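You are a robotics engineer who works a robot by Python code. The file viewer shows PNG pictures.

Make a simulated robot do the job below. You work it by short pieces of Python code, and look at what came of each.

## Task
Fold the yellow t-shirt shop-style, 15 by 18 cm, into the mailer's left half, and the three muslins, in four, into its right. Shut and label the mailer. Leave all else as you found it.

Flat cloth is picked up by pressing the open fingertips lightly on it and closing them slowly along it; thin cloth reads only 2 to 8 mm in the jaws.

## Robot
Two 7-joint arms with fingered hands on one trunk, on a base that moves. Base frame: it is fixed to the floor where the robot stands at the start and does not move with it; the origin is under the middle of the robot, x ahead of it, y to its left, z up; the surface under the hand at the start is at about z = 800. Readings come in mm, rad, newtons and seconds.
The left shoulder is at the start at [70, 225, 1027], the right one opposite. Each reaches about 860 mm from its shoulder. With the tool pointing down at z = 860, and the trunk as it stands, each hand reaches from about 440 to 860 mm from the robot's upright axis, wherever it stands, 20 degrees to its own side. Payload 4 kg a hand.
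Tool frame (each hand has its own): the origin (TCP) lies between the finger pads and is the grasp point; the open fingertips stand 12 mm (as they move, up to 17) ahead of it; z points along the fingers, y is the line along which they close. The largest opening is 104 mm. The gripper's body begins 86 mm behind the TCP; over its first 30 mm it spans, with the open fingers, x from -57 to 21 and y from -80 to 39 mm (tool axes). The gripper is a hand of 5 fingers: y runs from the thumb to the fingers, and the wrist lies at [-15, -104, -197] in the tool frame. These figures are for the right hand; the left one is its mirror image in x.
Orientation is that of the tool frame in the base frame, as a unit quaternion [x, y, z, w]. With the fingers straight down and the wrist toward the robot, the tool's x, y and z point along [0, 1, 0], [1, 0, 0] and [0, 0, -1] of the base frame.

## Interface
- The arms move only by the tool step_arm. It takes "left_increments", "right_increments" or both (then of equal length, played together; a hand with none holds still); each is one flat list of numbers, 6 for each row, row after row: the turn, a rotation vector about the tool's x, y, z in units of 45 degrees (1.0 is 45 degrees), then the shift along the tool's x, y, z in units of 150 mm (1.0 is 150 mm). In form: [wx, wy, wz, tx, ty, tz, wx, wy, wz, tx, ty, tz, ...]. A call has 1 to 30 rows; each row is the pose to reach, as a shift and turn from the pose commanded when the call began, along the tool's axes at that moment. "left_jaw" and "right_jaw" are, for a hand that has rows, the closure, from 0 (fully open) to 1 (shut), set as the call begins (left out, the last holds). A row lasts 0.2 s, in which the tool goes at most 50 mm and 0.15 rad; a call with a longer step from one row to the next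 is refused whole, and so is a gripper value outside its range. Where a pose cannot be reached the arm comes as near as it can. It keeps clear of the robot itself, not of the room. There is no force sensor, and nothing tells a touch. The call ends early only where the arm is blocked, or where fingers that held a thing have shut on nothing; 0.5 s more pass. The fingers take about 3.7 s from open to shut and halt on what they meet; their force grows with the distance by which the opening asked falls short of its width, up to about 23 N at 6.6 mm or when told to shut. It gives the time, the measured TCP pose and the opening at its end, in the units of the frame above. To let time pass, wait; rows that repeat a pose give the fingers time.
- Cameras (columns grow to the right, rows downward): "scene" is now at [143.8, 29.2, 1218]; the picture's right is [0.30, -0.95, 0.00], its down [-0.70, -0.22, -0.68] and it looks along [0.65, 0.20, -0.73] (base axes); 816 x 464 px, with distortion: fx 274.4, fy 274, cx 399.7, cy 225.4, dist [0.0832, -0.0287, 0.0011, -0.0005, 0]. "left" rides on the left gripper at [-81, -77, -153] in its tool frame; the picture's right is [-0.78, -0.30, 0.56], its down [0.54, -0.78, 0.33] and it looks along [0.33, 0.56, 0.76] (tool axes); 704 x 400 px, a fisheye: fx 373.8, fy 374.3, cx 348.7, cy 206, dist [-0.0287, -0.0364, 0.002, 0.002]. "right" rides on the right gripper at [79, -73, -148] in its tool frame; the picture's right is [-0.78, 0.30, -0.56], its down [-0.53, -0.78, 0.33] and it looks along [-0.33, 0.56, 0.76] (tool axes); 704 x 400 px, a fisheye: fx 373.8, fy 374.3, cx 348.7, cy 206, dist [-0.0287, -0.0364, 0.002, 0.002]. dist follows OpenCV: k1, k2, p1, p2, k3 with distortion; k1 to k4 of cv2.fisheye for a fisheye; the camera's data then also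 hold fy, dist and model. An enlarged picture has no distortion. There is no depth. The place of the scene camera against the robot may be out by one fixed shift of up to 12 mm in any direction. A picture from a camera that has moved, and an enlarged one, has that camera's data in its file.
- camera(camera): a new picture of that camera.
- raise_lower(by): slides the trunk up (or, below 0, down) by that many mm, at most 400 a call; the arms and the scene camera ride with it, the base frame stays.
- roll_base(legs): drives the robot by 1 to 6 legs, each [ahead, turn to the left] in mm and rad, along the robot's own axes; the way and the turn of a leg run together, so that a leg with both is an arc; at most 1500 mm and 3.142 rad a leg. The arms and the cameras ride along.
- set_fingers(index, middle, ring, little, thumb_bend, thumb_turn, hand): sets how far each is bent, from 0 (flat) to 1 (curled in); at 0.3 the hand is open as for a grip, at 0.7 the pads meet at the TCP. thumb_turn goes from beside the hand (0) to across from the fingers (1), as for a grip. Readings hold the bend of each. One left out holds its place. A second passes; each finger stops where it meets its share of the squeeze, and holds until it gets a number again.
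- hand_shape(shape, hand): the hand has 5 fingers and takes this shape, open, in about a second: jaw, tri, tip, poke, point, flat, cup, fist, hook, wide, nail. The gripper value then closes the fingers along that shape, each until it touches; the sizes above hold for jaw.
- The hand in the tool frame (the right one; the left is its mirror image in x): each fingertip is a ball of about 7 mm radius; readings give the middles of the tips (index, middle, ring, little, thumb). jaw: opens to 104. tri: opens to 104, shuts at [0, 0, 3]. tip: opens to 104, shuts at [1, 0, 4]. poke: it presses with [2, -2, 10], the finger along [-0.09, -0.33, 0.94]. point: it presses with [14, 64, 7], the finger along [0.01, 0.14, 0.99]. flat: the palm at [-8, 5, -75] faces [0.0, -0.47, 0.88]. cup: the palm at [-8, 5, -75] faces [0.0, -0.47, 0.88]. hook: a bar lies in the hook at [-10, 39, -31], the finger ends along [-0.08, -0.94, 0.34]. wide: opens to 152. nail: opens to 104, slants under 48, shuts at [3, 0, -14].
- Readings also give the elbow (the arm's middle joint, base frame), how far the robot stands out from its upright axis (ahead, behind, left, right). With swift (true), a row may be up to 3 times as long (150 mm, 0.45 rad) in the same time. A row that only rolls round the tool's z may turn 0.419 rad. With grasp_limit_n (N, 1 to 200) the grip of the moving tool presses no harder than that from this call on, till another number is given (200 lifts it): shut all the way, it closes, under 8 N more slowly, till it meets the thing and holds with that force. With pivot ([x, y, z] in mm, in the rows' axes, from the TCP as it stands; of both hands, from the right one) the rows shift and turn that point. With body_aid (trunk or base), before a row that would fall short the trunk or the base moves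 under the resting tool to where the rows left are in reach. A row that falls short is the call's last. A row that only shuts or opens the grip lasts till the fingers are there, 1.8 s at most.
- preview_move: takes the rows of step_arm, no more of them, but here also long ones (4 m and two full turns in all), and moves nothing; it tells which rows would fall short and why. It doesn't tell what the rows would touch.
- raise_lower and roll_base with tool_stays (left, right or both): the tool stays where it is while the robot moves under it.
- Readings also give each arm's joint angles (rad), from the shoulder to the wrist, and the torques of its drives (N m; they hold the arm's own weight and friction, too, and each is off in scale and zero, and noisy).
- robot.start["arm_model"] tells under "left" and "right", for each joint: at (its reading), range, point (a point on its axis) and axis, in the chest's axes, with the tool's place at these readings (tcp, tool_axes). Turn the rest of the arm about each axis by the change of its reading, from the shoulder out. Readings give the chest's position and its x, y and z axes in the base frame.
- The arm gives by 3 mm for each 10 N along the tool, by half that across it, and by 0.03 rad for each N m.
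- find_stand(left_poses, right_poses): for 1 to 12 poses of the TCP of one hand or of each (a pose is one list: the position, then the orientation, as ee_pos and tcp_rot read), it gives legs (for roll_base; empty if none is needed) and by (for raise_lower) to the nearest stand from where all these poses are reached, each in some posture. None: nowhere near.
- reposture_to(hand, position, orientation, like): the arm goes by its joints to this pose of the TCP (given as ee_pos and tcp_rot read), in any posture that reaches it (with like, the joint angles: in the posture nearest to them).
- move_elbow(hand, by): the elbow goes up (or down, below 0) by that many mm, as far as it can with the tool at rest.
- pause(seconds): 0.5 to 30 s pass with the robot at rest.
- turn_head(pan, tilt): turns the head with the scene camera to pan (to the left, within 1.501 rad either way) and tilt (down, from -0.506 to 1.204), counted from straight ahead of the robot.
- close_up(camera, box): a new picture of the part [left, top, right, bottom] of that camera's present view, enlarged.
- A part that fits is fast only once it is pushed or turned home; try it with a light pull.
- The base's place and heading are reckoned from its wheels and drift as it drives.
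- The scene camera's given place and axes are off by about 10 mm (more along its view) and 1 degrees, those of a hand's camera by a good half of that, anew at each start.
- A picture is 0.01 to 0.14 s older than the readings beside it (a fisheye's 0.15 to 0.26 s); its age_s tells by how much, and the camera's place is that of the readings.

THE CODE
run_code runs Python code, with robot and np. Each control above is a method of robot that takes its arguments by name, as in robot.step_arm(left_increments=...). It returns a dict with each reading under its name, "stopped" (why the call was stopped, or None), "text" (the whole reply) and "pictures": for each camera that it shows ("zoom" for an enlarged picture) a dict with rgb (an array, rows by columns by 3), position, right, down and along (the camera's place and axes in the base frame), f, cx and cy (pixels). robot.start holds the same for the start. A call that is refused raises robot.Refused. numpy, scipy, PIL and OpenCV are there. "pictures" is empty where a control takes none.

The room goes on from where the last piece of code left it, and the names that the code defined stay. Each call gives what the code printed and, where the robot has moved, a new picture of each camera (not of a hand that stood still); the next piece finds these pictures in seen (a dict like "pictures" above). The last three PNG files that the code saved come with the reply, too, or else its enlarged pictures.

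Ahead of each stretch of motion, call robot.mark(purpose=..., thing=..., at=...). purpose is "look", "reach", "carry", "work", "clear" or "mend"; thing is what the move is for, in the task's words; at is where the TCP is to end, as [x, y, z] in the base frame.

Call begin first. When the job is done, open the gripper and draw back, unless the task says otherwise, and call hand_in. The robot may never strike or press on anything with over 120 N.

Request:
begin()

```text
The code runs in /workdir/runs/start0.
time_s: 0.0
left_ee_pos: [425.6, 333.0, 1009.9]
left_tcp_rot: [0.706, 0.708, 0.0, 0.0]
left_width: 103.6
left_shape: jaw
left_bend: [0.3, 0.3, 0.3, 0.3, 0.3, 0.97]
left_fingertips: [[-5.9, 58.4, 3.6], [10.9, 59.1, 3.6], [28.4, 59.2, -0.4], [43.3, 57.0, -18.9], [-0.5, -59.6, 2.1]]
left_joint angles: [1.457, 1.351, -0.757, 2.178, 1.484, -1.71, 0.757]
left_joint torques: [7.46, 1.54, 6.66, -1.27, -0.41, 0.63, 0.05]
left_elbow: [156.0, 544.0, 1032.0]
right_ee_pos: [504.5, -67.2, 1017.8]
right_tcp_rot: [0.707, 0.707, 0.0, 0.0]
right_width: 103.6
right_shape: jaw
right_bend: [0.3, 0.3, 0.3, 0.3, 0.3, 0.97]
right_fingertips: [[6.0, 57.9, 3.3], [-11.9, 59.3, 4.2], [-28.4, 59.3, -0.1], [-43.3, 56.6, -19.3], [0.1, -59.4, 1.8]]
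right_joint angles: [1.895, 0.531, -1.339, 1.897, -1.813, 1.717, -1.824]
right_joint torques: [16.69, -0.55, 6.49, -2.22, -0.56, -0.13, 0.11]
right_elbow: [348.0, -375.0, 1125.0]
trunk travel left (down, up): [-522.0, 418.0]
robot x, y, heading: [1.1, -4.4, -0.003]
stands out: [580.0, 270.0, 620.0, 440.0]
chest position: [0.2, 0.1, 1026.8]
chest axes: [[1.0, 0.0, -0.0002], [0.0, 1.0, -0.0001], [0.0002, 0.0001, 1.0]]
head pan, tilt: [0.302, 0.822]
at 0 s; pictures: scene, right, left
```

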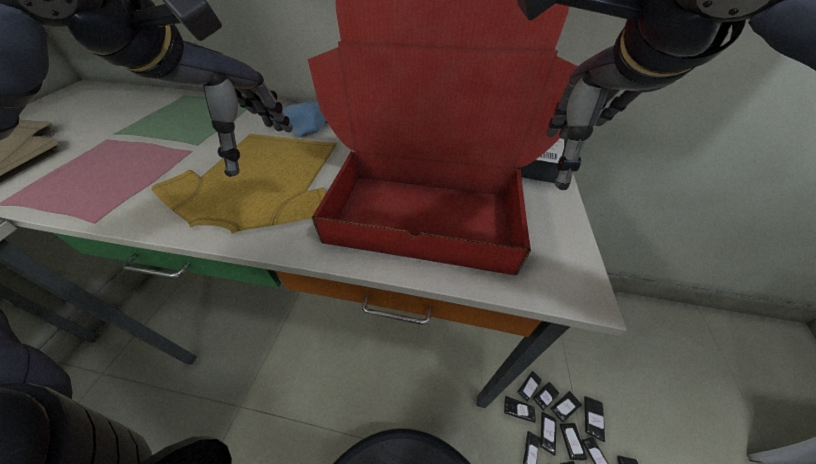

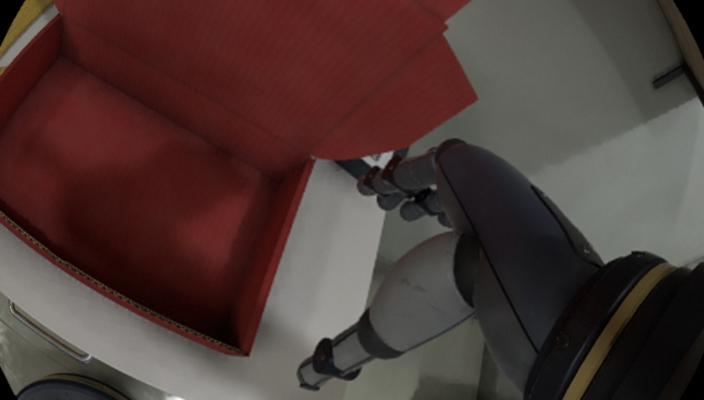

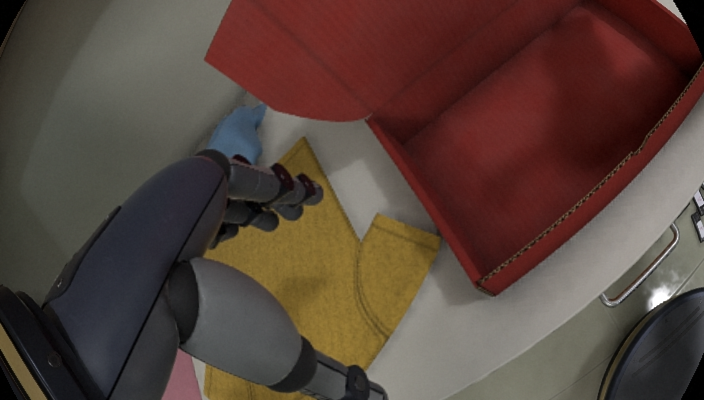

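```python
print(robot.start.keys())
print(robot.start['text'])
for k,v in robot.start['pictures'].items():
    print(k, {a:(b if a!='rgb' else b.shape) for a,b in v.items()})
print(robot.start['arm_model'])
import os
print(os.listdir('.'))
r=robot.close_up(camera='scene', box=[0,40,400,270])
r=robot.close_up(camera='scene', box=[280,0,680,290])
```

```text
dict_keys(['stopped', 'text', 'time_s', 'left_ee_pos', 'left_tcp_rot', 'left_width', 'left_shape', 'left_bend', 'left_fingertips', 'left_joint angles', 'left_joint torques', 'left_elbow', 'right_ee_pos', 'right_tcp_rot', 'right_width', 'right_shape', 'right_bend', 'right_fingertips', 'right_joint angles', 'right_joint torques', 'right_elbow', 'trunk travel left (down, up)', 'robot x, y, heading', 'stands out', 'chest position', 'chest axes', 'head pan, tilt', 'pictures', 'arm_model'])
time_s: 0.0
left_ee_pos: [425.6, 333.0, 1009.9]
left_tcp_rot: [0.706, 0.708, 0.0, 0.0]
left_width: 103.6
left_shape: jaw
left_bend: [0.3, 0.3, 0.3, 0.3, 0.3, 0.97]
left_fingertips: [[-5.9, 58.4, 3.6], [10.9, 59.1, 3.6], [28.4, 59.2, -0.4], [43.3, 57.0, -18.9], [-0.5, -59.6, 2.1]]
left_joint angles: [1.457, 1.351, -0.757, 2.178, 1.484, -1.71, 0.757]
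left_joint torques: [7.46, 1.54, 6.66, -1.27, -0.41, 0.63, 0.05]
left_elbow: [156.0, 544.0, 1032.0]
right_ee_pos: [504.5, -67.2, 1017.8]
right_tcp_rot: [0.707, 0.707, 0.0, 0.0]
right_width: 103.6
right_shape: jaw
right_bend: [0.3, 0.3, 0.3, 0.3, 0.3, 0.97]
right_fingertips: [[6.0, 57.9, 3.3], [-11.9, 59.3, 4.2], [-28.4, 59.3, -0.1], [-43.3, 56.6, -19.3], [0.1, -59.4, 1.8]]
right_joint angles: [1.895, 0.531, -1.339, 1.897, -1.813, 1.717, -1.824]
right_joint torques: [16.69, -0.55, 6.49, -2.22, -0.56, -0.13, 0.11]
right_elbow: [348.0, -375.0, 1125.0]
trunk travel left (down, up): [-522.0, 418.0]
robot x, y, heading: [1.1, -4.4, -0.003]
stands out: [580.0, 270.0, 620.0, 440.0]
chest position: [0.2, 0.1, 1026.8]
chest axes: [[1.0, 0.0, -0.0002], [0.0, 1.0, -0.0001], [0.0002, 0.0001, 1.0]]
head pan, tilt: [0.302, 0.822]
scene {'position': array([ 143.8,   29.2, 1218. ]), 'right': array([ 2.969e-01, -9.549e-01,  1.000e-04]), 'down': array([-0.6996, -0.2175, -0.6806]), 'along': array([ 0.65  ,  0.202 , -0.7326]), 'f': 274.4, 'cx': 399.7, 'cy': 225.4, 'fy': 274.0, 'dist': array([ 0.0832, -0.0287,  0.0011, -0.0005,  0.    ]), 'model': 'radial', 'age_s': 0.094, 'rgb': (464, 816, 3)}
right {'position': array([ 430.7,   11.4, 1165.3]), 'right': array([ 0.2968, -0.7759,  0.5566]), 'down': array([-0.7756, -0.536 , -0.3335]), 'along': array([ 0.557 , -0.3327, -0.761 ]), 'f': 373.8, 'cx': 348.7, 'cy': 206.0, 'fy': 374.3, 'dist': array([-0.0287, -0.0364,  0.002 ,  0.002 ]), 'model': 'fisheye', 'age_s': 0.191, 'rgb': (400, 704, 3)}
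left {'position': array([ 348.5,  251.1, 1162. ]), 'right': array([-0.293 , -0.7772, -0.557 ]), 'down': array([-0.7778,  0.5325, -0.3339]), 'along': array([ 0.5561,  0.3353, -0.7605]), 'f': 373.8, 'cx': 348.7, 'cy': 206.0, 'fy': 374.3, 'dist': array([-0.0287, -0.0364,  0.002 ,  0.002 ]), 'model': 'fisheye', 'age_s': 0.216, 'rgb': (400, 704, 3)}
{'left': {'at': [1.45665, 1.35158, -0.75695, 2.17782, 1.48301, -1.70972, 0.75712], 'range': [[-1.15192, 2.96706], [-0.40143, 2.56563], [-2.56563, 2.56563], [0.03491, 2.51327], [-2.86234, 2.86234], [-2.00713, 2.00713], [-3.00197, 3.00197]], 'point': [[69.8, 154.9, 0.1], [69.8, 224.9, 0.1], [91.2, 321.5, -2.3], [156.1, 544.0, 4.9], [217.0, 490.9, 65.9], [320.6, 347.7, 180.7], [353.8, 347.7, 136.8]], 'axis': [[0.0, -1.0, -0.0001], [0.1137, -0.0001, 0.9935], [-0.216, -0.9761, 0.0246], [0.6268, -0.158, -0.763], [-0.4917, 0.6795, -0.5446], [-0.5473, -0.7276, -0.4137], [-0.6027, -0.0004, 0.798]], 'slides': [False, False, False, False, False, False, False], 'tcp': [425.3, 332.7, -16.4], 'tool_axes': [[-0.0011, 1.0, -0.0003], [1.0, 0.0011, 0.0011], [0.0011, -0.0003, -1.0]]}, 'right': {'at': [1.89508, 0.53023, -1.33919, 1.89752, -1.8141, 1.7174, -1.82422], 'range': [[-1.15192, 2.96706], [-0.40143, 2.56563], [-2.56563, 2.56563], [0.03491, 2.51327], [-2.86234, 2.86234], [-2.00713, 2.00713], [-3.00197, 3.00197]], 'point': [[69.8, -155.1, 0.1], [69.8, -225.1, 0.0], [150.8, -275.2, 27.3], [347.6, -375.2, 98.3], [376.5, -284.4, 132.3], [399.7, -82.6, 188.5], [432.8, -82.6, 144.6]], 'axis': [[0.0, -1.0, -0.0001], [0.3187, 0.0001, -0.9479], [0.8177, -0.5057, 0.2749], [-0.4202, -0.1981, 0.8855], [0.1102, 0.9575, 0.2665], [-0.773, 0.2511, -0.5826], [0.602, 0.0004, -0.7985]], 'slides': [False, False, False, False, False, False, False], 'tcp': [504.2,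 -67.5, -8.7], 'tool_axes': [[0.0, 1.0, 0.0005], [1.0, 0.0, 0.0002], [0.0002, 0.0005, -1.0]]}}
['now.json', '.link', '.new', '.mark', '.shown', 'printed.txt', 'pics']
at 0 s; pictures: 002_zoom.png, 003_zoom.png
```

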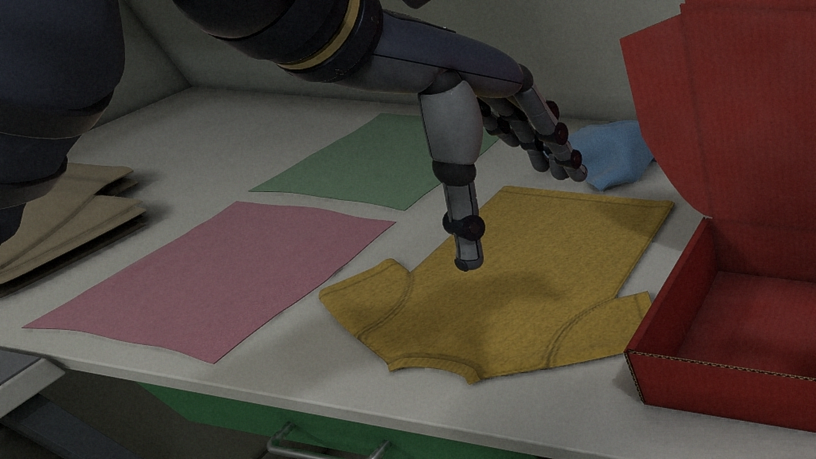

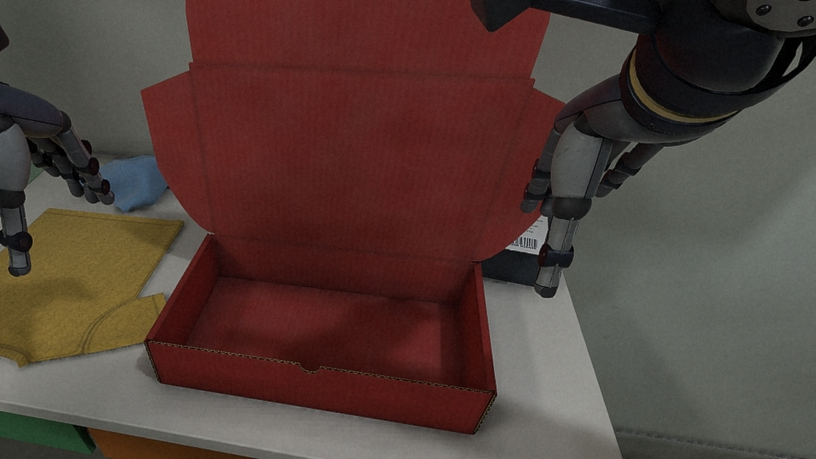

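```python
r=robot.close_up(camera='scene', box=[240,80,360,150])
r=robot.close_up(camera='scene', box=[490,110,620,200])
r=robot.close_up(camera='left', box=[160,70,340,200])
print(open('now.json').read()[:1500]); print(os.listdir('pics'))
```

```text
{"scene": "pics/001_scene", "right": "pics/001_right", "left": "pics/001_left"}
['001_scene.png', '001_right.png', '004_zoom.png', '000_scene.png', '003_zoom.json', '005_zoom.png', '000_left.json', '001_right.json', '000_left.png', '002_zoom.json', '000_scene.json', '000_right.png', '001_left.png', '001_left.json', '006_zoom.json', '006_zoom.png', '004_zoom.json', '003_zoom.png', '002_zoom.png', '005_zoom.json', '001_scene.json', '000_right.json']
at 0 s; pictures: 004_zoom.png, 005_zoom.png, 006_zoom.png
```

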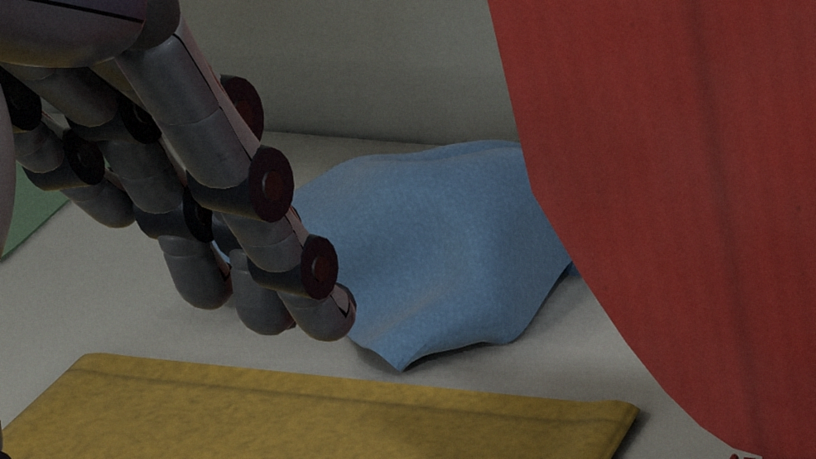

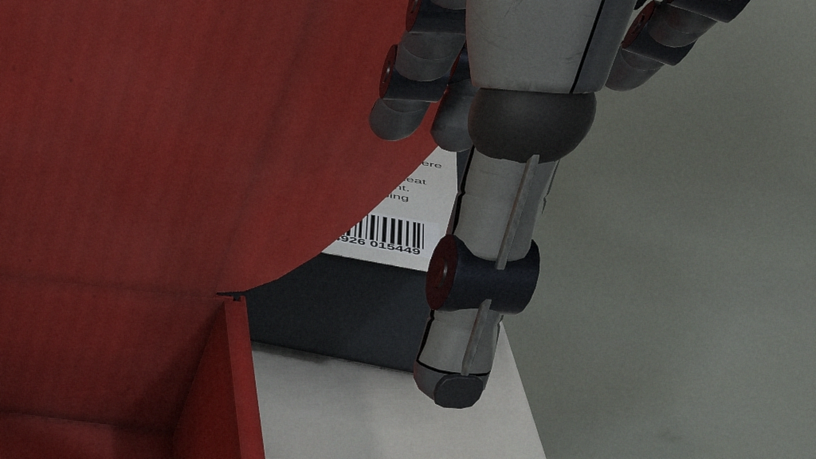

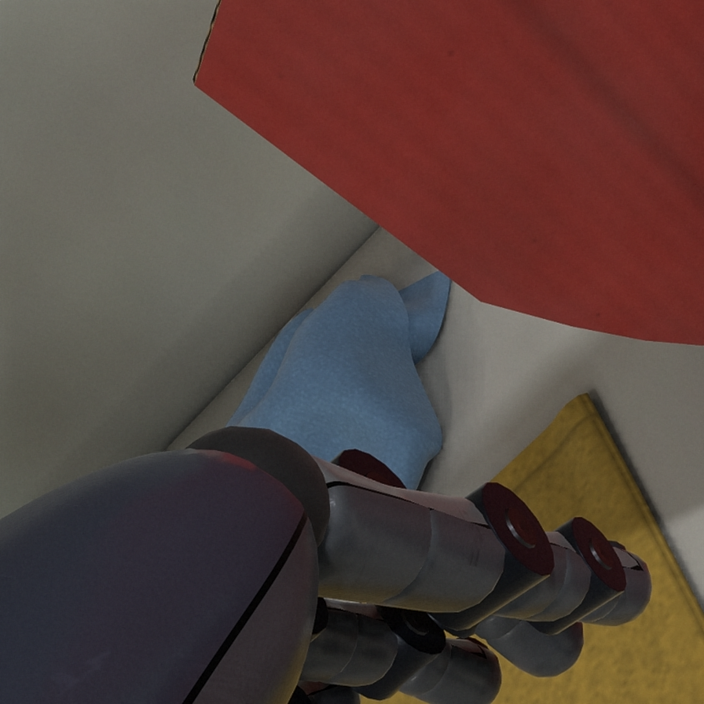

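```python
import numpy as np, cv2, json
from PIL import Image, ImageDraw
from scipy.spatial.transform import Rotation as Rot, Slerp
np.set_printoptions(precision=3, suppress=True, linewidth=160)
def cam_R(c): 
    return np.array([c['right'],c['down'],c['along']],float)
def proj(c,P):
    P=np.asarray(P,float); sh=P.shape[:-1]; P=P.reshape(-1,3)
    q=(P-np.array(c['position']))@cam_R(c).T
    z=np.maximum(q[:,2],1e-6); x=q[:,0]/z; y=q[:,1]/z
    m=c.get('model'); d=c.get('dist')
    if d is not None and m=='fisheye':
        r=np.hypot(q[:,0],q[:,1])+1e-9; th=np.arctan2(r,q[:,2])
        td=th*(1+d[0]*th**2+d[1]*th**4+d[2]*th**6+d[3]*th**8)
        x=q[:,0]/r*td; y=q[:,1]/r*td
        bad=th>1.3
    elif d is not None and m=='radial':
        r2=x*x+y*y; k=1+d[0]*r2+d[1]*r2**2+d[4]*r2**3
        x,y=x*k+2*d[2]*x*y+d[3]*(r2+2*x*x), y*k+d[2]*(r2+2*y*y)+2*d[3]*x*y
        bad=(r2>3.3)|(q[:,2]<=0)
    else: bad=q[:,2]<=0
    uv=np.stack([c['f']*x+c['cx'],c.get('fy',c['f'])*y+c['cy']],1)
    uv[bad]=-1e4
    return uv.reshape(sh+(2,))
def ray(c,uv):
    uv=np.asarray(uv,float).reshape(-1,1,2)
    K=np.array([[c['f'],0,c['cx']],[0,c.get('fy',c['f']),c['cy']],[0,0,1]])
    m=c.get('model'); d=c.get('dist')
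    if d is not None and m=='fisheye': n=cv2.fisheye.undistortPoints(uv,K,np.array(d,float))
    elif d is not None and m=='radial': n=cv2.undistortPointsIter(uv,K,np.array(d,float),None,None,(3,100,1e-9)) if hasattr(cv2,'undistortPointsIter') else cv2.undistortPoints(uv,K,np.array(d,float))
    else: n=(uv-[c['cx'],c['cy']])/[c['f'],c.get('fy',c['f'])]
    n=n.reshape(-1,2); v=np.c_[n,np.ones(len(n))]@cam_R(c)
    return v/np.linalg.norm(v,axis=1,keepdims=True)
def onz(c,uv,z=800):
    v=ray(c,uv); p=np.array(c['position']); t=(z-p[2])/v[:,2]
    return p+v*t[:,None]
def tri(obs):
    A=np.zeros((3,3)); b=np.zeros(3); L=[]
    for c,uv in obs:
        v=ray(c,uv)[0]; p=np.array(c['position']); M=np.eye(3)-np.outer(v,v); A+=M; b+=M@p; L.append((M,p))
    X=np.linalg.solve(A,b); return X,[float(np.linalg.norm(M@(X-p))) for M,p in L]
def ortho(c,xr,yr,z=800,s=1.0,name=None,grid=50,gain=1.4):
    # picture: up = +x, left = +y
    xs=np.arange(xr[1],xr[0],-1/s); ys=np.arange(yr[1],yr[0],-1/s)
    X,Y=np.meshgrid(xs,ys,indexing='ij'); uv=proj(c,np.stack([X,Y,np.full_like(X,z)],-1)).astype(np.float32)
    im=cv2.remap(np.ascontiguousarray(c['rgb']),uv[...,0],uv[...,1],cv2.INTER_CUBIC)
    if name:
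        o=np.clip(im.astype(float)*gain,0,255).astype(np.uint8); I=Image.fromarray(o); D=ImageDraw.Draw(I,'RGBA')
        if grid:
            for x in range(int(np.ceil(xr[0]/grid)*grid),int(xr[1])+1,grid):
                r=(xr[1]-x)*s; D.line([(0,r),(I.width,r)],fill=(0,255,255,70)); D.text((2,r+1),str(x),fill=(255,255,0,255))
            for y in range(int(np.ceil(yr[0]/grid)*grid),int(yr[1])+1,grid):
                r=(yr[1]-y)*s; D.line([(r,0),(r,I.height)],fill=(0,255,255,70)); D.text((r+2,2),str(y),fill=(255,255,0,255))
        I.save(name)
    return im
S0=robot.start['pictures']
ortho(S0['scene'],(250,1050),(-300,1200),s=0.9,name='o1.png',grid=100)
z=robot.close_up(camera='scene', box=[0,40,400,270])['pictures']['zoom']
print({a:b for a,b in z.items() if a!='rgb'})
```

```text
{'position': array([ 143.8,   29.2, 1218. ]), 'right': array([ 0.297, -0.955,  0.   ]), 'down': array([-0.7  , -0.217, -0.681]), 'along': array([ 0.65 ,  0.202, -0.733]), 'f': 559.6, 'cx': 801.6, 'cy': 368.1, 'age_s': 0.094}
at 0 s; pictures: o1.png
```

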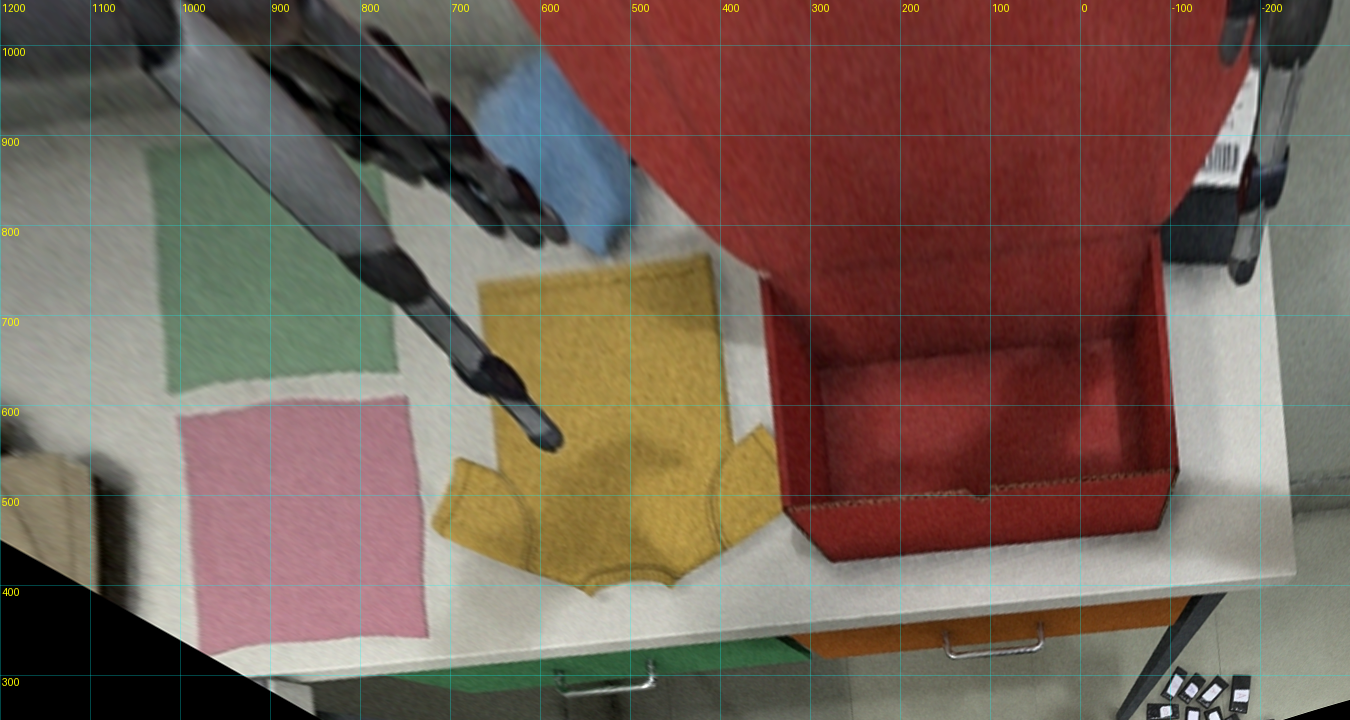

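```python
robot.mark(purpose='look', thing='muslins and the table', at=[425.6,333.0,1009.9])
r=robot.turn_head(pan=1.0, tilt=0.75)
print(r['text'][:300]); 
A1=robot.camera(camera='scene')['pictures']['scene']
Image.fromarray(np.clip(A1['rgb']*1.4,0,255).astype(np.uint8)).resize((1632,928),Image.BICUBIC).save('a1.png')
robot.mark(purpose='look', thing='mailer', at=[504.5,-67.2,1017.8])
r=robot.turn_head(pan=0.2, tilt=0.45)
A2=robot.camera(camera='scene')['pictures']['scene']
Image.fromarray(np.clip(A2['rgb']*1.4,0,255).astype(np.uint8)).resize((1632,928),Image.BICUBIC).save('a2.png')
```

```text
time_s: 1.5
left_ee_pos: [425.6, 333.0, 1010.0]
left_tcp_rot: [0.706, 0.708, 0.0, 0.0]
left_width: 103.6
left_shape: jaw
left_bend: [0.3, 0.3, 0.3, 0.3, 0.3, 0.97]
left_fingertips: [[-5.9, 58.4, 3.6], [10.9, 59.1, 3.6], [28.4, 59.2, -0.4], [43.3, 57.0, -18.9], [-0.5, -59.6, 2.1]]
left_joint angles:
at 3 s; pictures: scene, a1.png, a2.png
```

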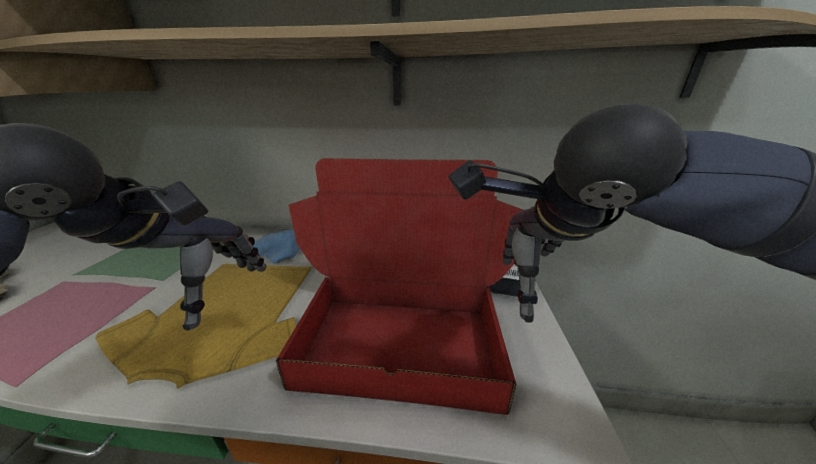

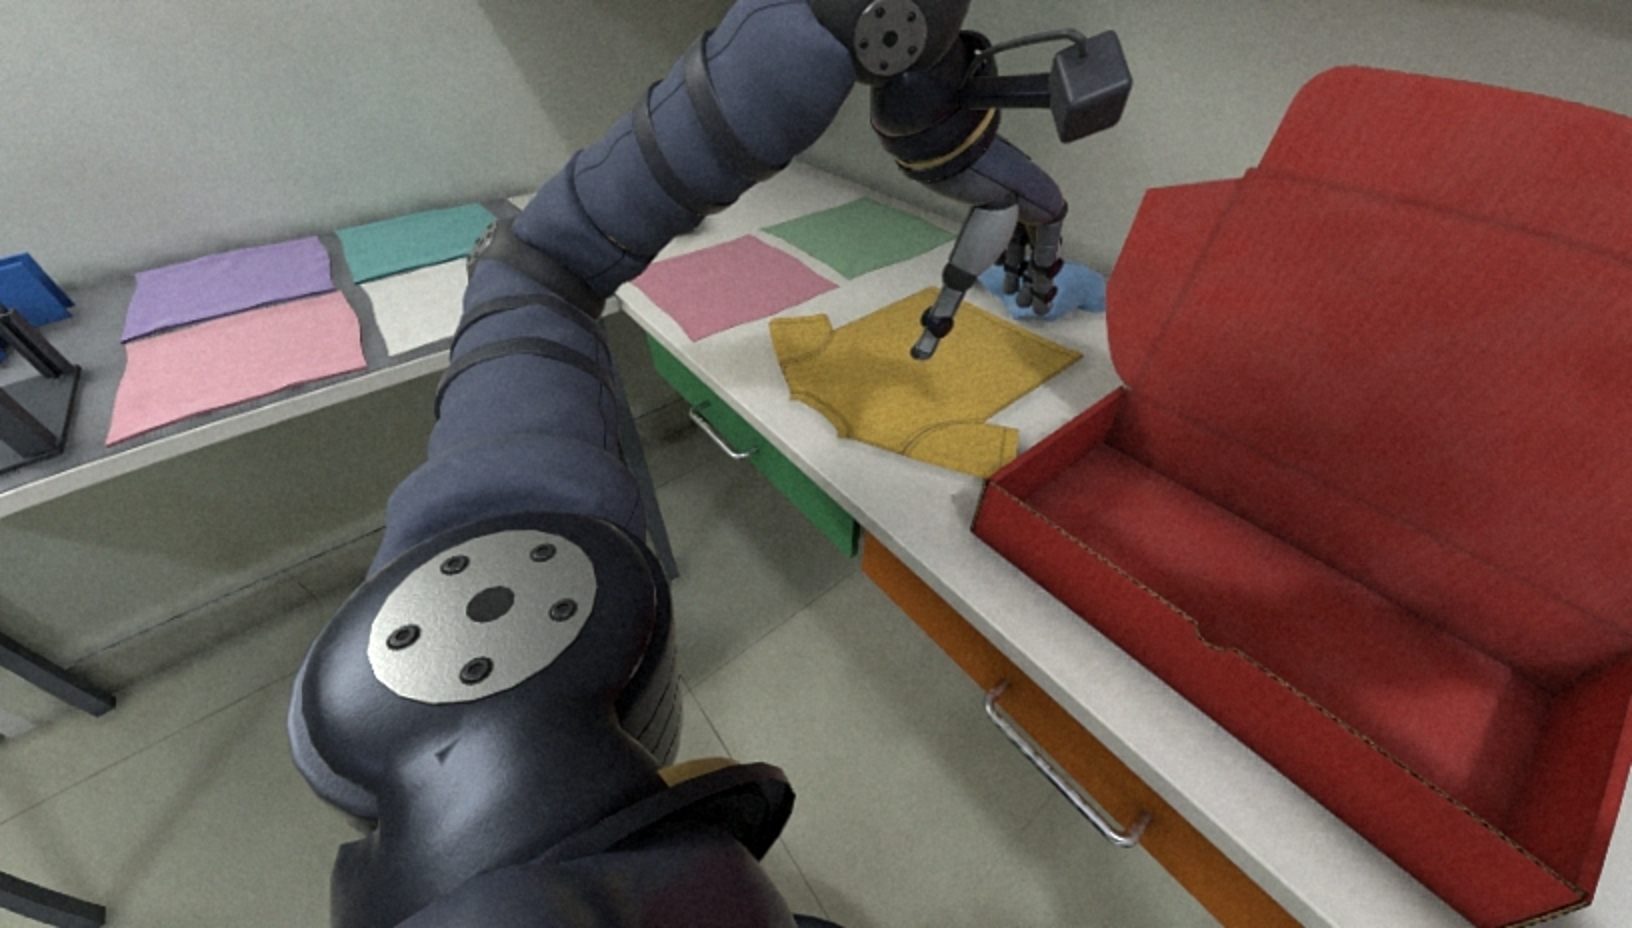

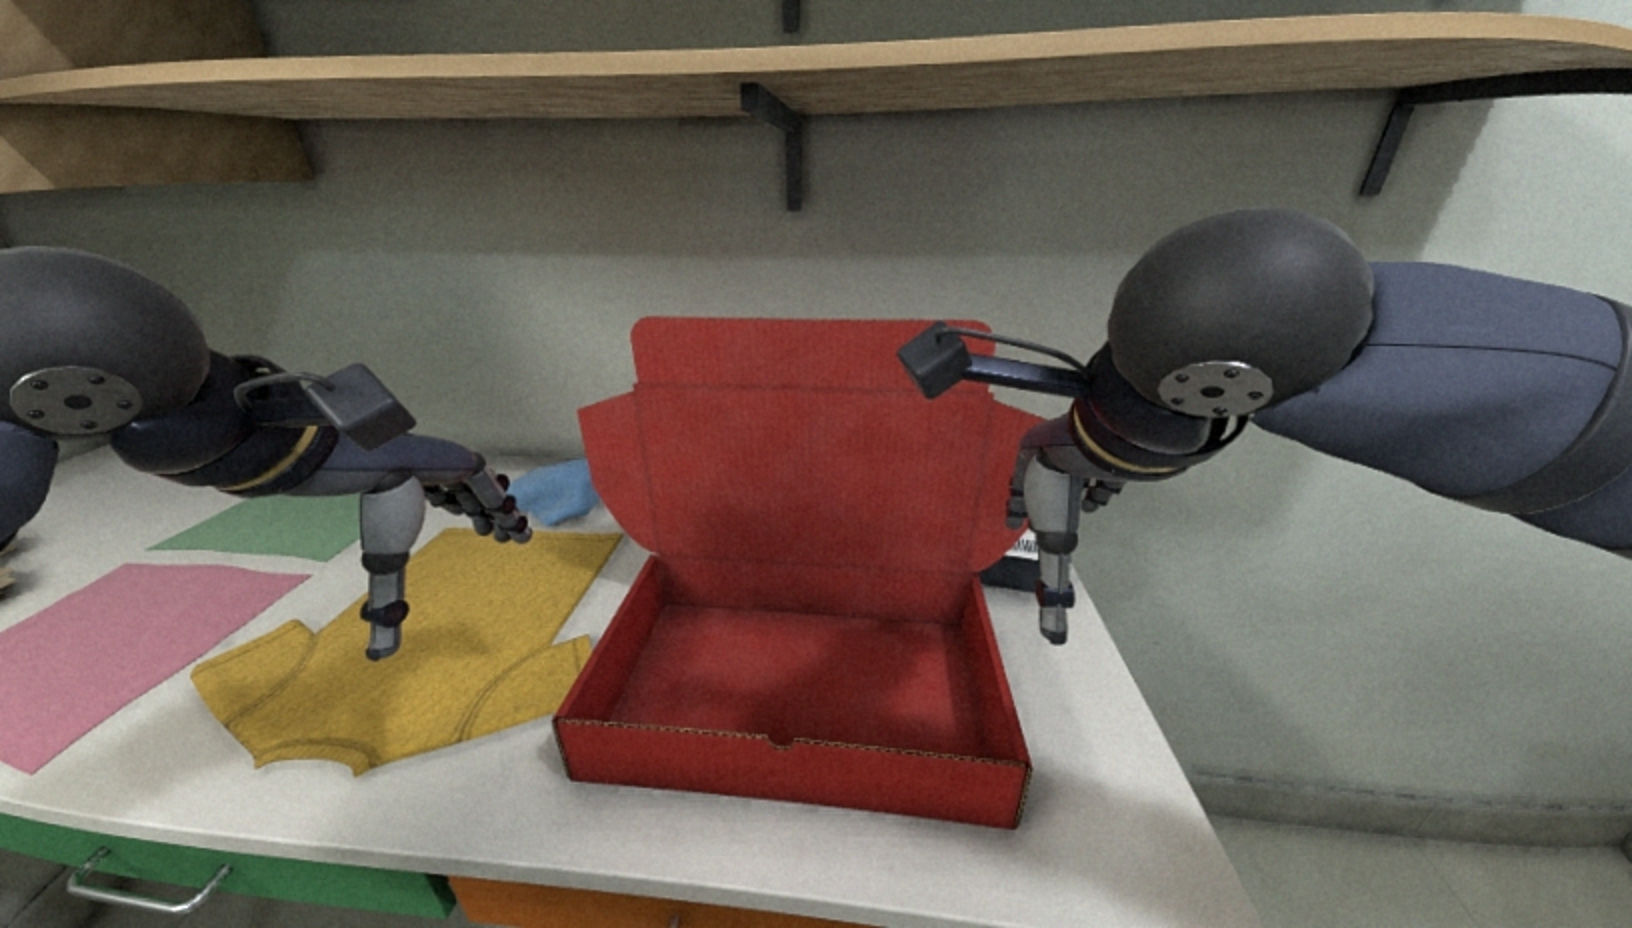

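```python
ortho(A1,(-600,1050),(-300,1700),s=0.6,name='o1.png',grid=100)
def zoom(cam,box,name,gain=1.5):
    z=robot.close_up(camera=cam, box=[int(b) for b in box])['pictures']['zoom']
    Image.fromarray(np.clip(z['rgb']*float(gain),0,255).astype(np.uint8)).save(name); return z
z1=zoom('scene',[200,210,330,285],'z1.png',1.8)
z2=zoom('scene',[0,255,170,390],'z2.png',1.8)
```

```text
at 3 s; pictures: o1.png, z1.png, z2.png
```

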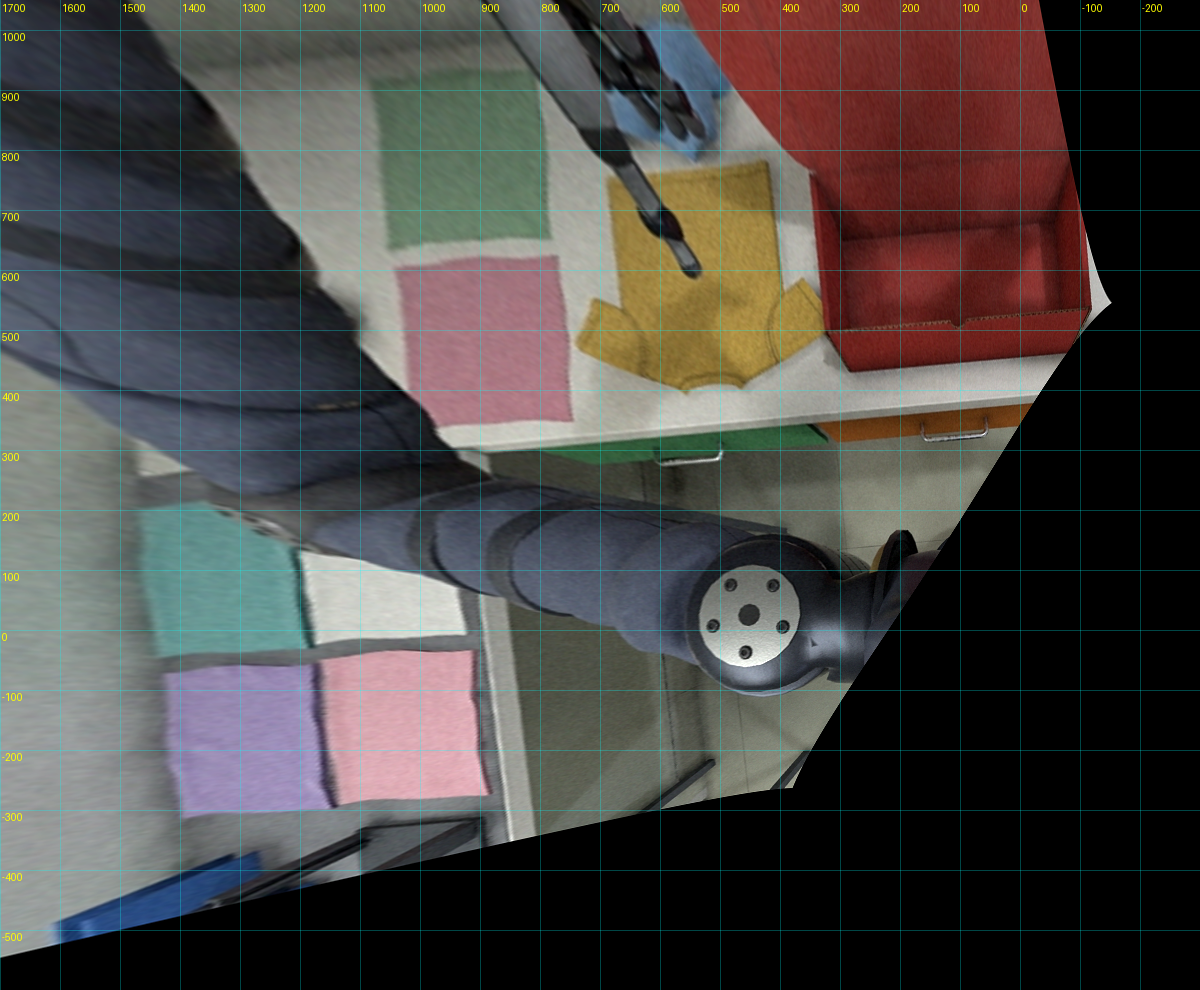

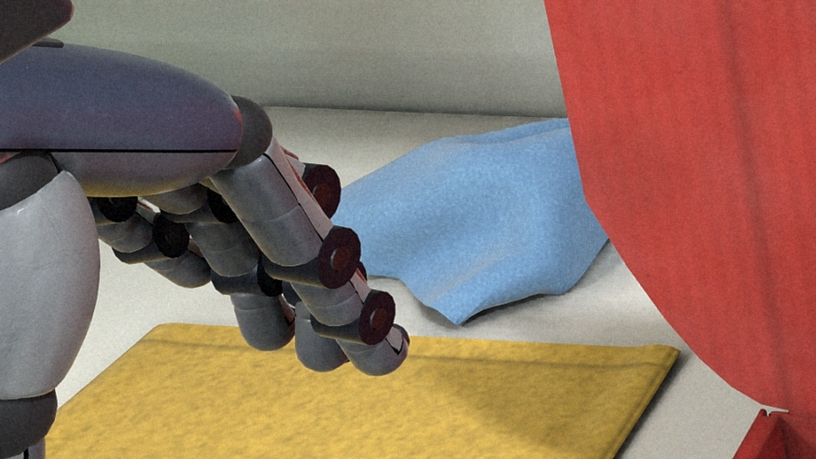

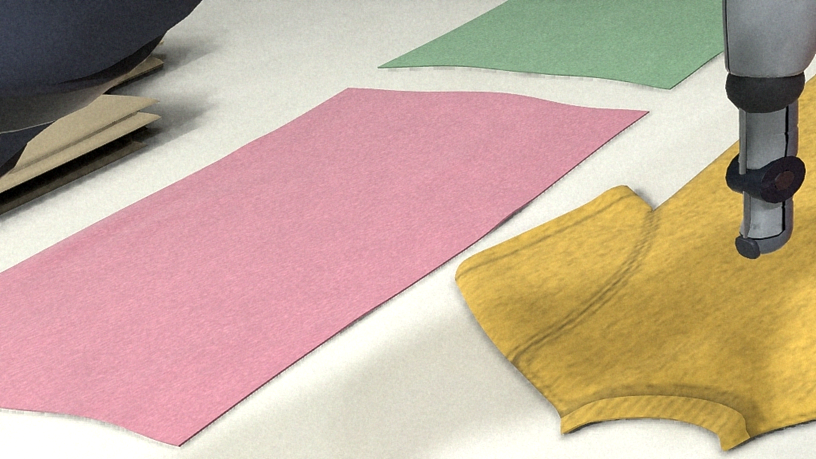

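```python
def montage(items,name,half=10,sc=7,cols=10,gain=1.6):
    W=2*half*sc; n=len(items); rows=(n+cols-1)//cols
    I=Image.new('RGB',(cols*(W+4),rows*(W+16)),(0,0,0)); D=ImageDraw.Draw(I)
    for i,(lab,c,uv) in enumerate(items):
        M=np.array([[1/sc,0,uv[0]-half],[0,1/sc,uv[1]-half]],np.float32)
        im=cv2.warpAffine(np.ascontiguousarray(c['rgb']),M,(W,W),flags=cv2.INTER_CUBIC|cv2.WARP_INVERSE_MAP)
        x=(i%cols)*(W+4); y=(i//cols)*(W+16)
        I.paste(Image.fromarray(np.clip(im*gain,0,255).astype(np.uint8)),(x,y+14))
        cx=x+W/2; cy=y+14+W/2
        for a,b in [((-20,0),(-4,0)),((4,0),(20,0)),((0,-20),(0,-4)),((0,4),(0,20))]:
            D.line([(cx+a[0],cy+a[1]),(cx+b[0],cy+b[1])],fill=(0,255,255))
        D.text((x,y+1),lab,fill=(255,255,0))
    I.save(name)
CAMS={'S':S0['scene'],'L':S0['left'],'R':S0['right'],'A1':A1,'A2':A2}
OBS={
'FLt':{'S':(313,218),'L':(476,287),'A1':(494,240),'A2':(277,359)},
'FRt':{'S':(530,250),'R':(249,355),'A2':(515,382)},
'FLb':{'S':(322,242),'L':(494,295),'A1':(486,265),'A2':(285,389)},
'FRb':{'S':(517,274),'A2':(508,414)},
'hemR':{'S':(336,143),'L':(304,137),'A1':(541,177),'A2':(311,267)},
'pkNR':{'S':(95,222),'A1':(347,170),'A2':(16,386)},
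'pkFR':{'S':(192,151),'A1':(418,143),'A2':(155,287)},
'pkFL':{'S':(109,140),'A1':(376,117),'A2':(62,281)},
'grNL':{'S':(114,133),'A1':(380,115),'A2':(74,274)},
'wingL':{'S':(308,59),'L':(205,60),'A1':(573,94),'A2':(289,204)},
'colR':{'S':(232,232),'A1':(421,218),'A2':(178,388)},
'colL':{'S':(190,226),'A1':(395,200),'A2':(128,384)},
'slvR':{'S':(324,187),'L':(378,213),'A1':(509,215),'A2':(293,317)},
'BLt':{'S':(353,152),'L':(367,120),'A1':(562,193),'A2':(327,277)},
}
items=[(p+' '+k,CAMS[k],uv) for p,o in OBS.items() for k,uv in o.items()]
montage(items,'m1.png')
```

```text
at 3 s; pictures: m1.png
```

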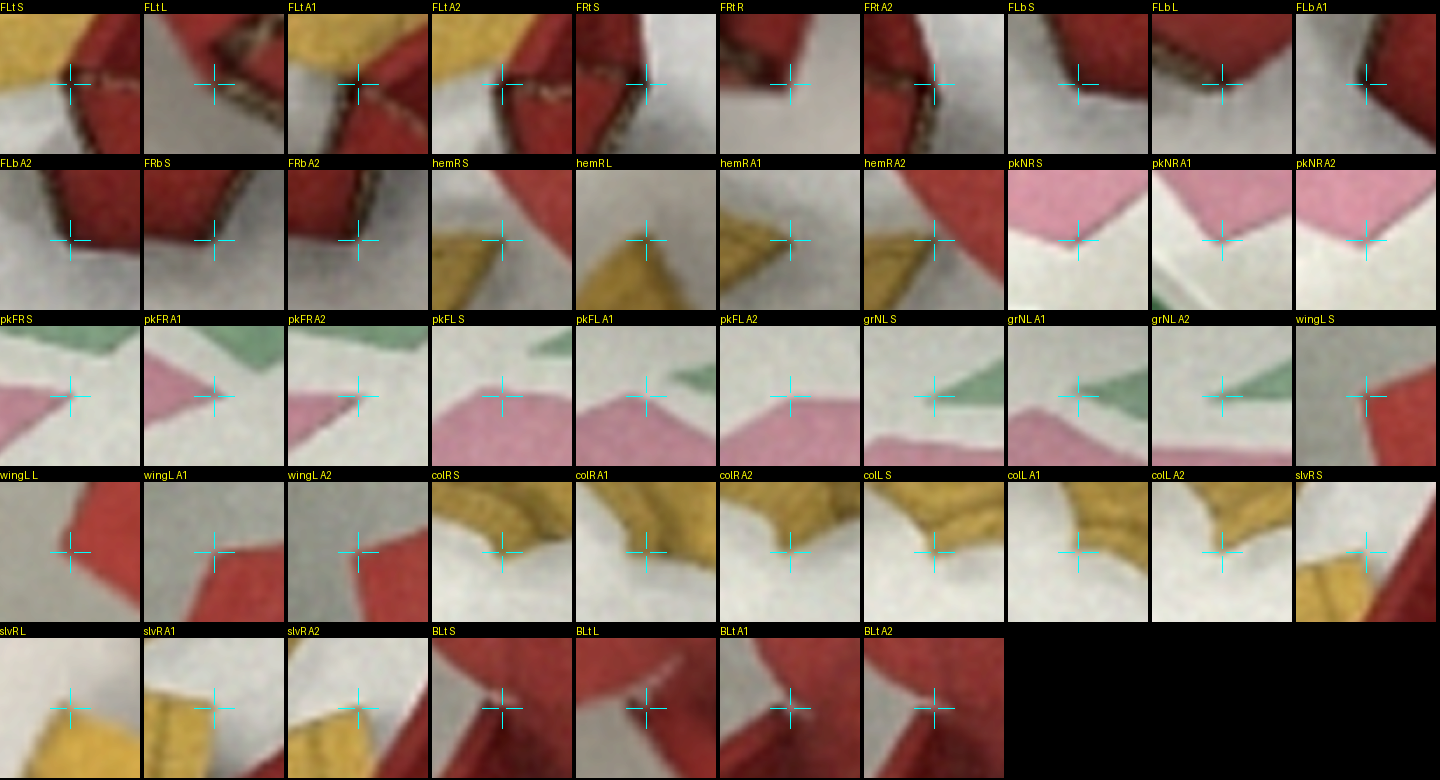

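```python
off={'FLt':{'S':(-1.3,-1.3),'L':(-1,-.6),'A1':(-1,-.8),'A2':(-1.3,-.5)},'FRt':{'S':(0,-.5),'R':(.3,1),'A2':(.8,.3)},
'FLb':{'S':(-.7,.6),'L':(0,1.2),'A1':(-1.3,0),'A2':(-1,.8)},'FRb':{'S':(0,.7),'A2':(.3,.3)},
'hemR':{'S':(0,-.5),'L':(0,-1.3),'A1':(.5,0),'A2':(0,-.8)},'pkNR':{'S':(-.3,1),'A1':(0,.3),'A2':(0,.6)},
'pkFR':{'S':(1,-.3),'A1':(1,-.2),'A2':(1.3,0)},'pkFL':{'S':(-2.5,-1.3),'A1':(-.5,-.2),'A2':(-.3,.2)},
'grNL':{'S':(-1,.8),'A1':(-.3,0),'A2':(-1,.3)},'wingL':{'S':(-.3,0),'L':(-1.5,-.5),'A1':(0,0),'A2':(-1.3,0)},
'colR':{'S':(0,1),'A1':(-2,1),'A2':(-.7,.3)},'colL':{'S':(-.5,.8),'A1':(-.3,.3),'A2':(-.5,0)},
'slvR':{'S':(-.3,.5),'L':(-1.2,-.3),'A1':(0,-1),'A2':(0,0)},'BLt':{'S':(-2,-1),'L':(-2.5,-1),'A1':(-.7,-.3),'A2':(-1,-.2)}}
OB={p:{k:np.array(OBS[p][k])+off[p][k] for k in OBS[p]} for p in OBS}
def tips(r,h):
    R=Rot.from_quat(r[h+'_tcp_rot']); return np.array(r[h+'_ee_pos'])+R.apply(np.array(r[h+'_fingertips']))
TL=tips(robot.start,'left'); TR=tips(robot.start,'right')
items=[]
for k in CAMS:
    for nm,T in (('L',TL),('R',TR)):
        for i in (0,1,4):
            uv=proj(CAMS[k],T[i]); h,w=CAMS[k]['rgb'].shape[:2]
            if 0<uv[0]<w and 0<uv[1]<h: items.append((f'{k} {nm}{i} {uv.round(1)}',CAMS[k],uv))
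montage(items,'m1.png',half=25,sc=4,cols=7,gain=2.2)
```

```text
at 3 s; pictures: m1.png
```

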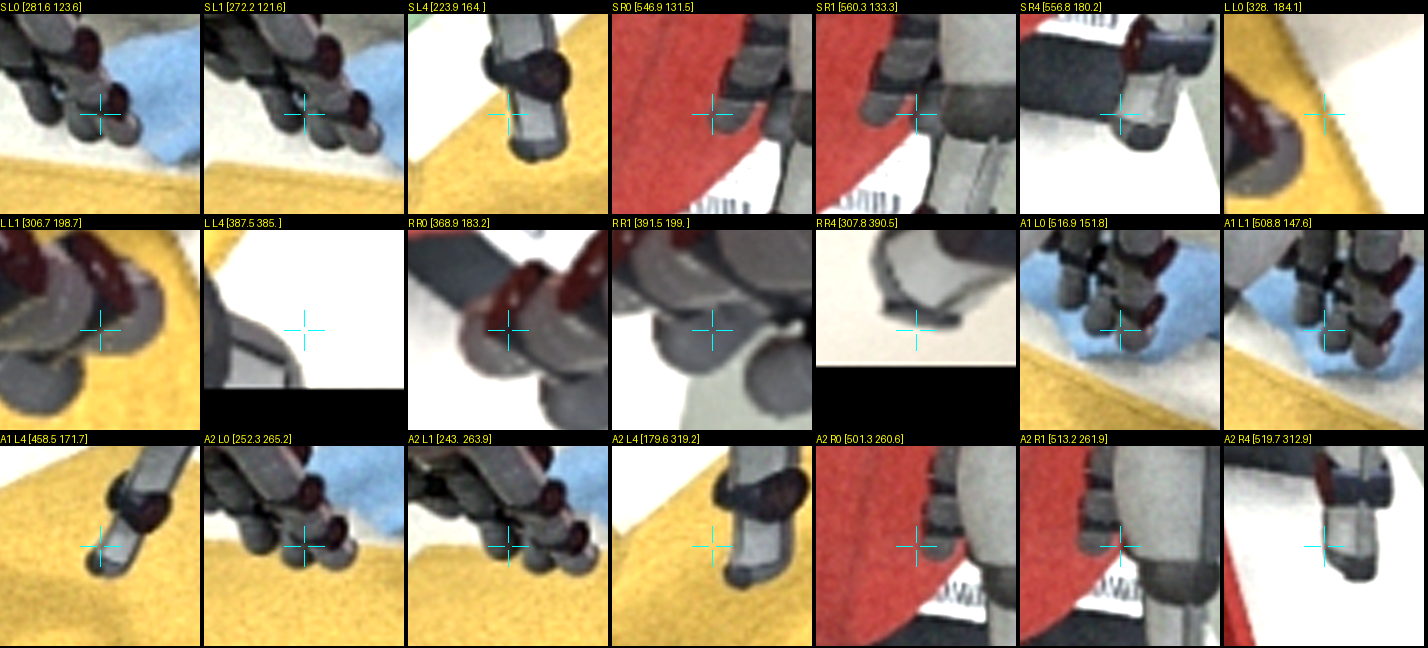

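```python
from scipy.optimize import least_squares
KN=[]  # (camkey, P, uv, sigma)
for k,T,i,d,s in [('S',TL,0,(5.7,4),1),('S',TL,1,(6.5,3.5),1),('S',TL,4,(8,5.5),1.5),('S',TR,0,(5.2,.7),1),('S',TR,4,(5.8,2.5),1.5),
  ('L',TL,0,(-15.5,9.5),1.5),('L',TL,1,(-15,10.5),1.5),('L',TL,4,(-12,9),4),('R',TR,0,(-2,2),1.5),('R',TR,1,(-3.5,.5),1.5),('R',TR,4,(1,-12),4),
  ('A1',TL,0,(3.3,.8),1),('A1',TL,1,(2.8,1.2),1),('A1',TL,4,(3,2.2),1.5),('A2',TL,0,(9,1.8),1),('A2',TL,1,(8,2.2),1),('A2',TL,4,(11,3.5),1.5),('A2',TR,0,(5.5,-.7),1),('A2',TR,4,(6.5,1.8),1.5)]:
    KN.append((k,T[i],proj(CAMS[k],T[i])+d,s))
KIND={'S':'scene','A1':'scene','A2':'scene','L':'left','R':'right'}
HEAD={'S':0,'A1':0,'A2':0}
def fixcam(c,kind,cal,heading=0.0):
    p=cal[kind]; R=cam_R(c); c2=dict(c)
    R2=Rot.from_rotvec(p[:3]).as_matrix()@R
    pos=np.array(c['position'])+p[3:6]@R
    if kind=='scene': pos=pos+Rot.from_euler('z',heading).apply(p[6:9])
    c2.update(position=pos,right=R2[0],down=R2[1],along=R2[2]); return c2
def unpack(x): return {'scene':x[0:9],'left':x[9:15],'right':x[15:21]}
ONT={'FLb':0,'FRb':0,'hemR':2,'pkNR':1,'pkFR':1,'pkFL':1,'grNL':1,'colR':2,'colL':2,'slvR':2}
def BA(verbose=True):
    names=list(OB)
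    P0=[]
    for p in names:
        k=list(OB[p])[0]
        P0.append(onz(CAMS[k],OB[p][k],800)[0] if p in ONT else tri([(CAMS[k],uv) for k,uv in OB[p].items()])[0])
    x0=np.r_[np.zeros(21),800,np.ravel(P0)]
    def res(x):
        cal=unpack(x); C={k:fixcam(CAMS[k],KIND[k],cal,HEAD.get(k,0)) for k in KIND}; r=[]
        r+=list(x[0:3]/.015)+list(x[3:6]/[7,7,12])+list(x[6:9]/6)
        for o in (9,15): r+=list(x[o:o+3]/.01)+list(x[o+3:o+6]/[4,4,6])
        r.append((x[21]-800)/5)
        for j,p in enumerate(names):
            P=x[22+3*j:25+3*j]
            for k,uv in OB[p].items(): r+=list((proj(C[k],P)-uv)/.7)
            if p in ONT: r.append((P[2]-x[21]-ONT[p])/1.0)
        for k,P,uv,s in KN: r+=list((proj(C[k],P)-uv)/s)
        return np.array(r)
    s=least_squares(res,x0,loss='soft_l1',f_scale=2,x_scale='jac'); x=s.x
    cov=np.linalg.inv(s.jac.T@s.jac); sd=np.sqrt(np.diag(cov))
    if verbose:
        print(unpack(x)); print('table',x[21],sd[21],'rms',np.sqrt(np.mean(s.fun**2))); print('sd',sd[:21])
        for j,p in enumerate(names): print(p,x[22+3*j:25+3*j].round(1),sd[22+3*j:25+3*j].round(1))
    return unpack(x),x[21],{p:x[22+3*j:25+3*j] for j,p in enumerate(names)}
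CAL,ZT,PTS=BA()
ortho(fixcam(A1,'scene',CAL),(250,1050),(-300,1200),z=ZT,s=0.9,name='o1.png',grid=100)
ortho(fixcam(S0['scene'],'scene',CAL),(250,1050),(-300,1200),z=ZT,s=0.9,name='o2.png',grid=100)
```

```text
{'scene': array([ 0.009,  0.01 , -0.01 ,  0.847, -4.622, -4.145,  0.598,  5.027,  0.971]), 'left': array([-0.001, -0.013, -0.004,  5.848, -5.363,  2.903]), 'right': array([ -0.002,   0.005,  -0.012,   1.416,  -0.081, -11.382])}
table 800.5206624428345 3.095550502323173 rms 0.5097026055484227
sd [0.003 0.002 0.001 1.907 1.605 1.242 1.216 1.613 1.859 0.004 0.006 0.004 1.523 1.25  1.972 0.009 0.008 0.007 1.929 2.016 3.604]
FLt [425.7 290.2 874.2] [1.8 1.5 2.6]
FRt [461.9 -79.5 870.9] [2.7 1.5 3.7]
FLb [425.5 289.7 800.4] [2.  1.8 3.1]
FRb [459.  -78.6 800.6] [2.5 1.4 3.2]
hemR [765.6 422.3 802.7] [5.5 3.3 3.3]
pkNR [344.3 751.7 801.5] [2.3 5.5 3.2]
pkFR [616.  770.3 801.4] [4.4 6.1 3.2]
pkFL [ 594.5 1038.7  801.6] [4.6 8.7 3.3]
grNL [ 622.  1046.5  801.5] [4.9 8.8 3.3]
wingL [ 637.6  363.7 1053.4] [6.4 3.5 2.5]
colR [396.2 469.2 802.6] [2.2 3.3 3.2]
colL [387.6 560.9 802.5] [2.3 4.  3.2]
slvR [578.  365.2 802.5] [3.3 2.4 3.2]
BLt [646.1 311.1 869.6] [4.6 2.2 3.7]
at 3 s; pictures: o1.png, o2.png
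```

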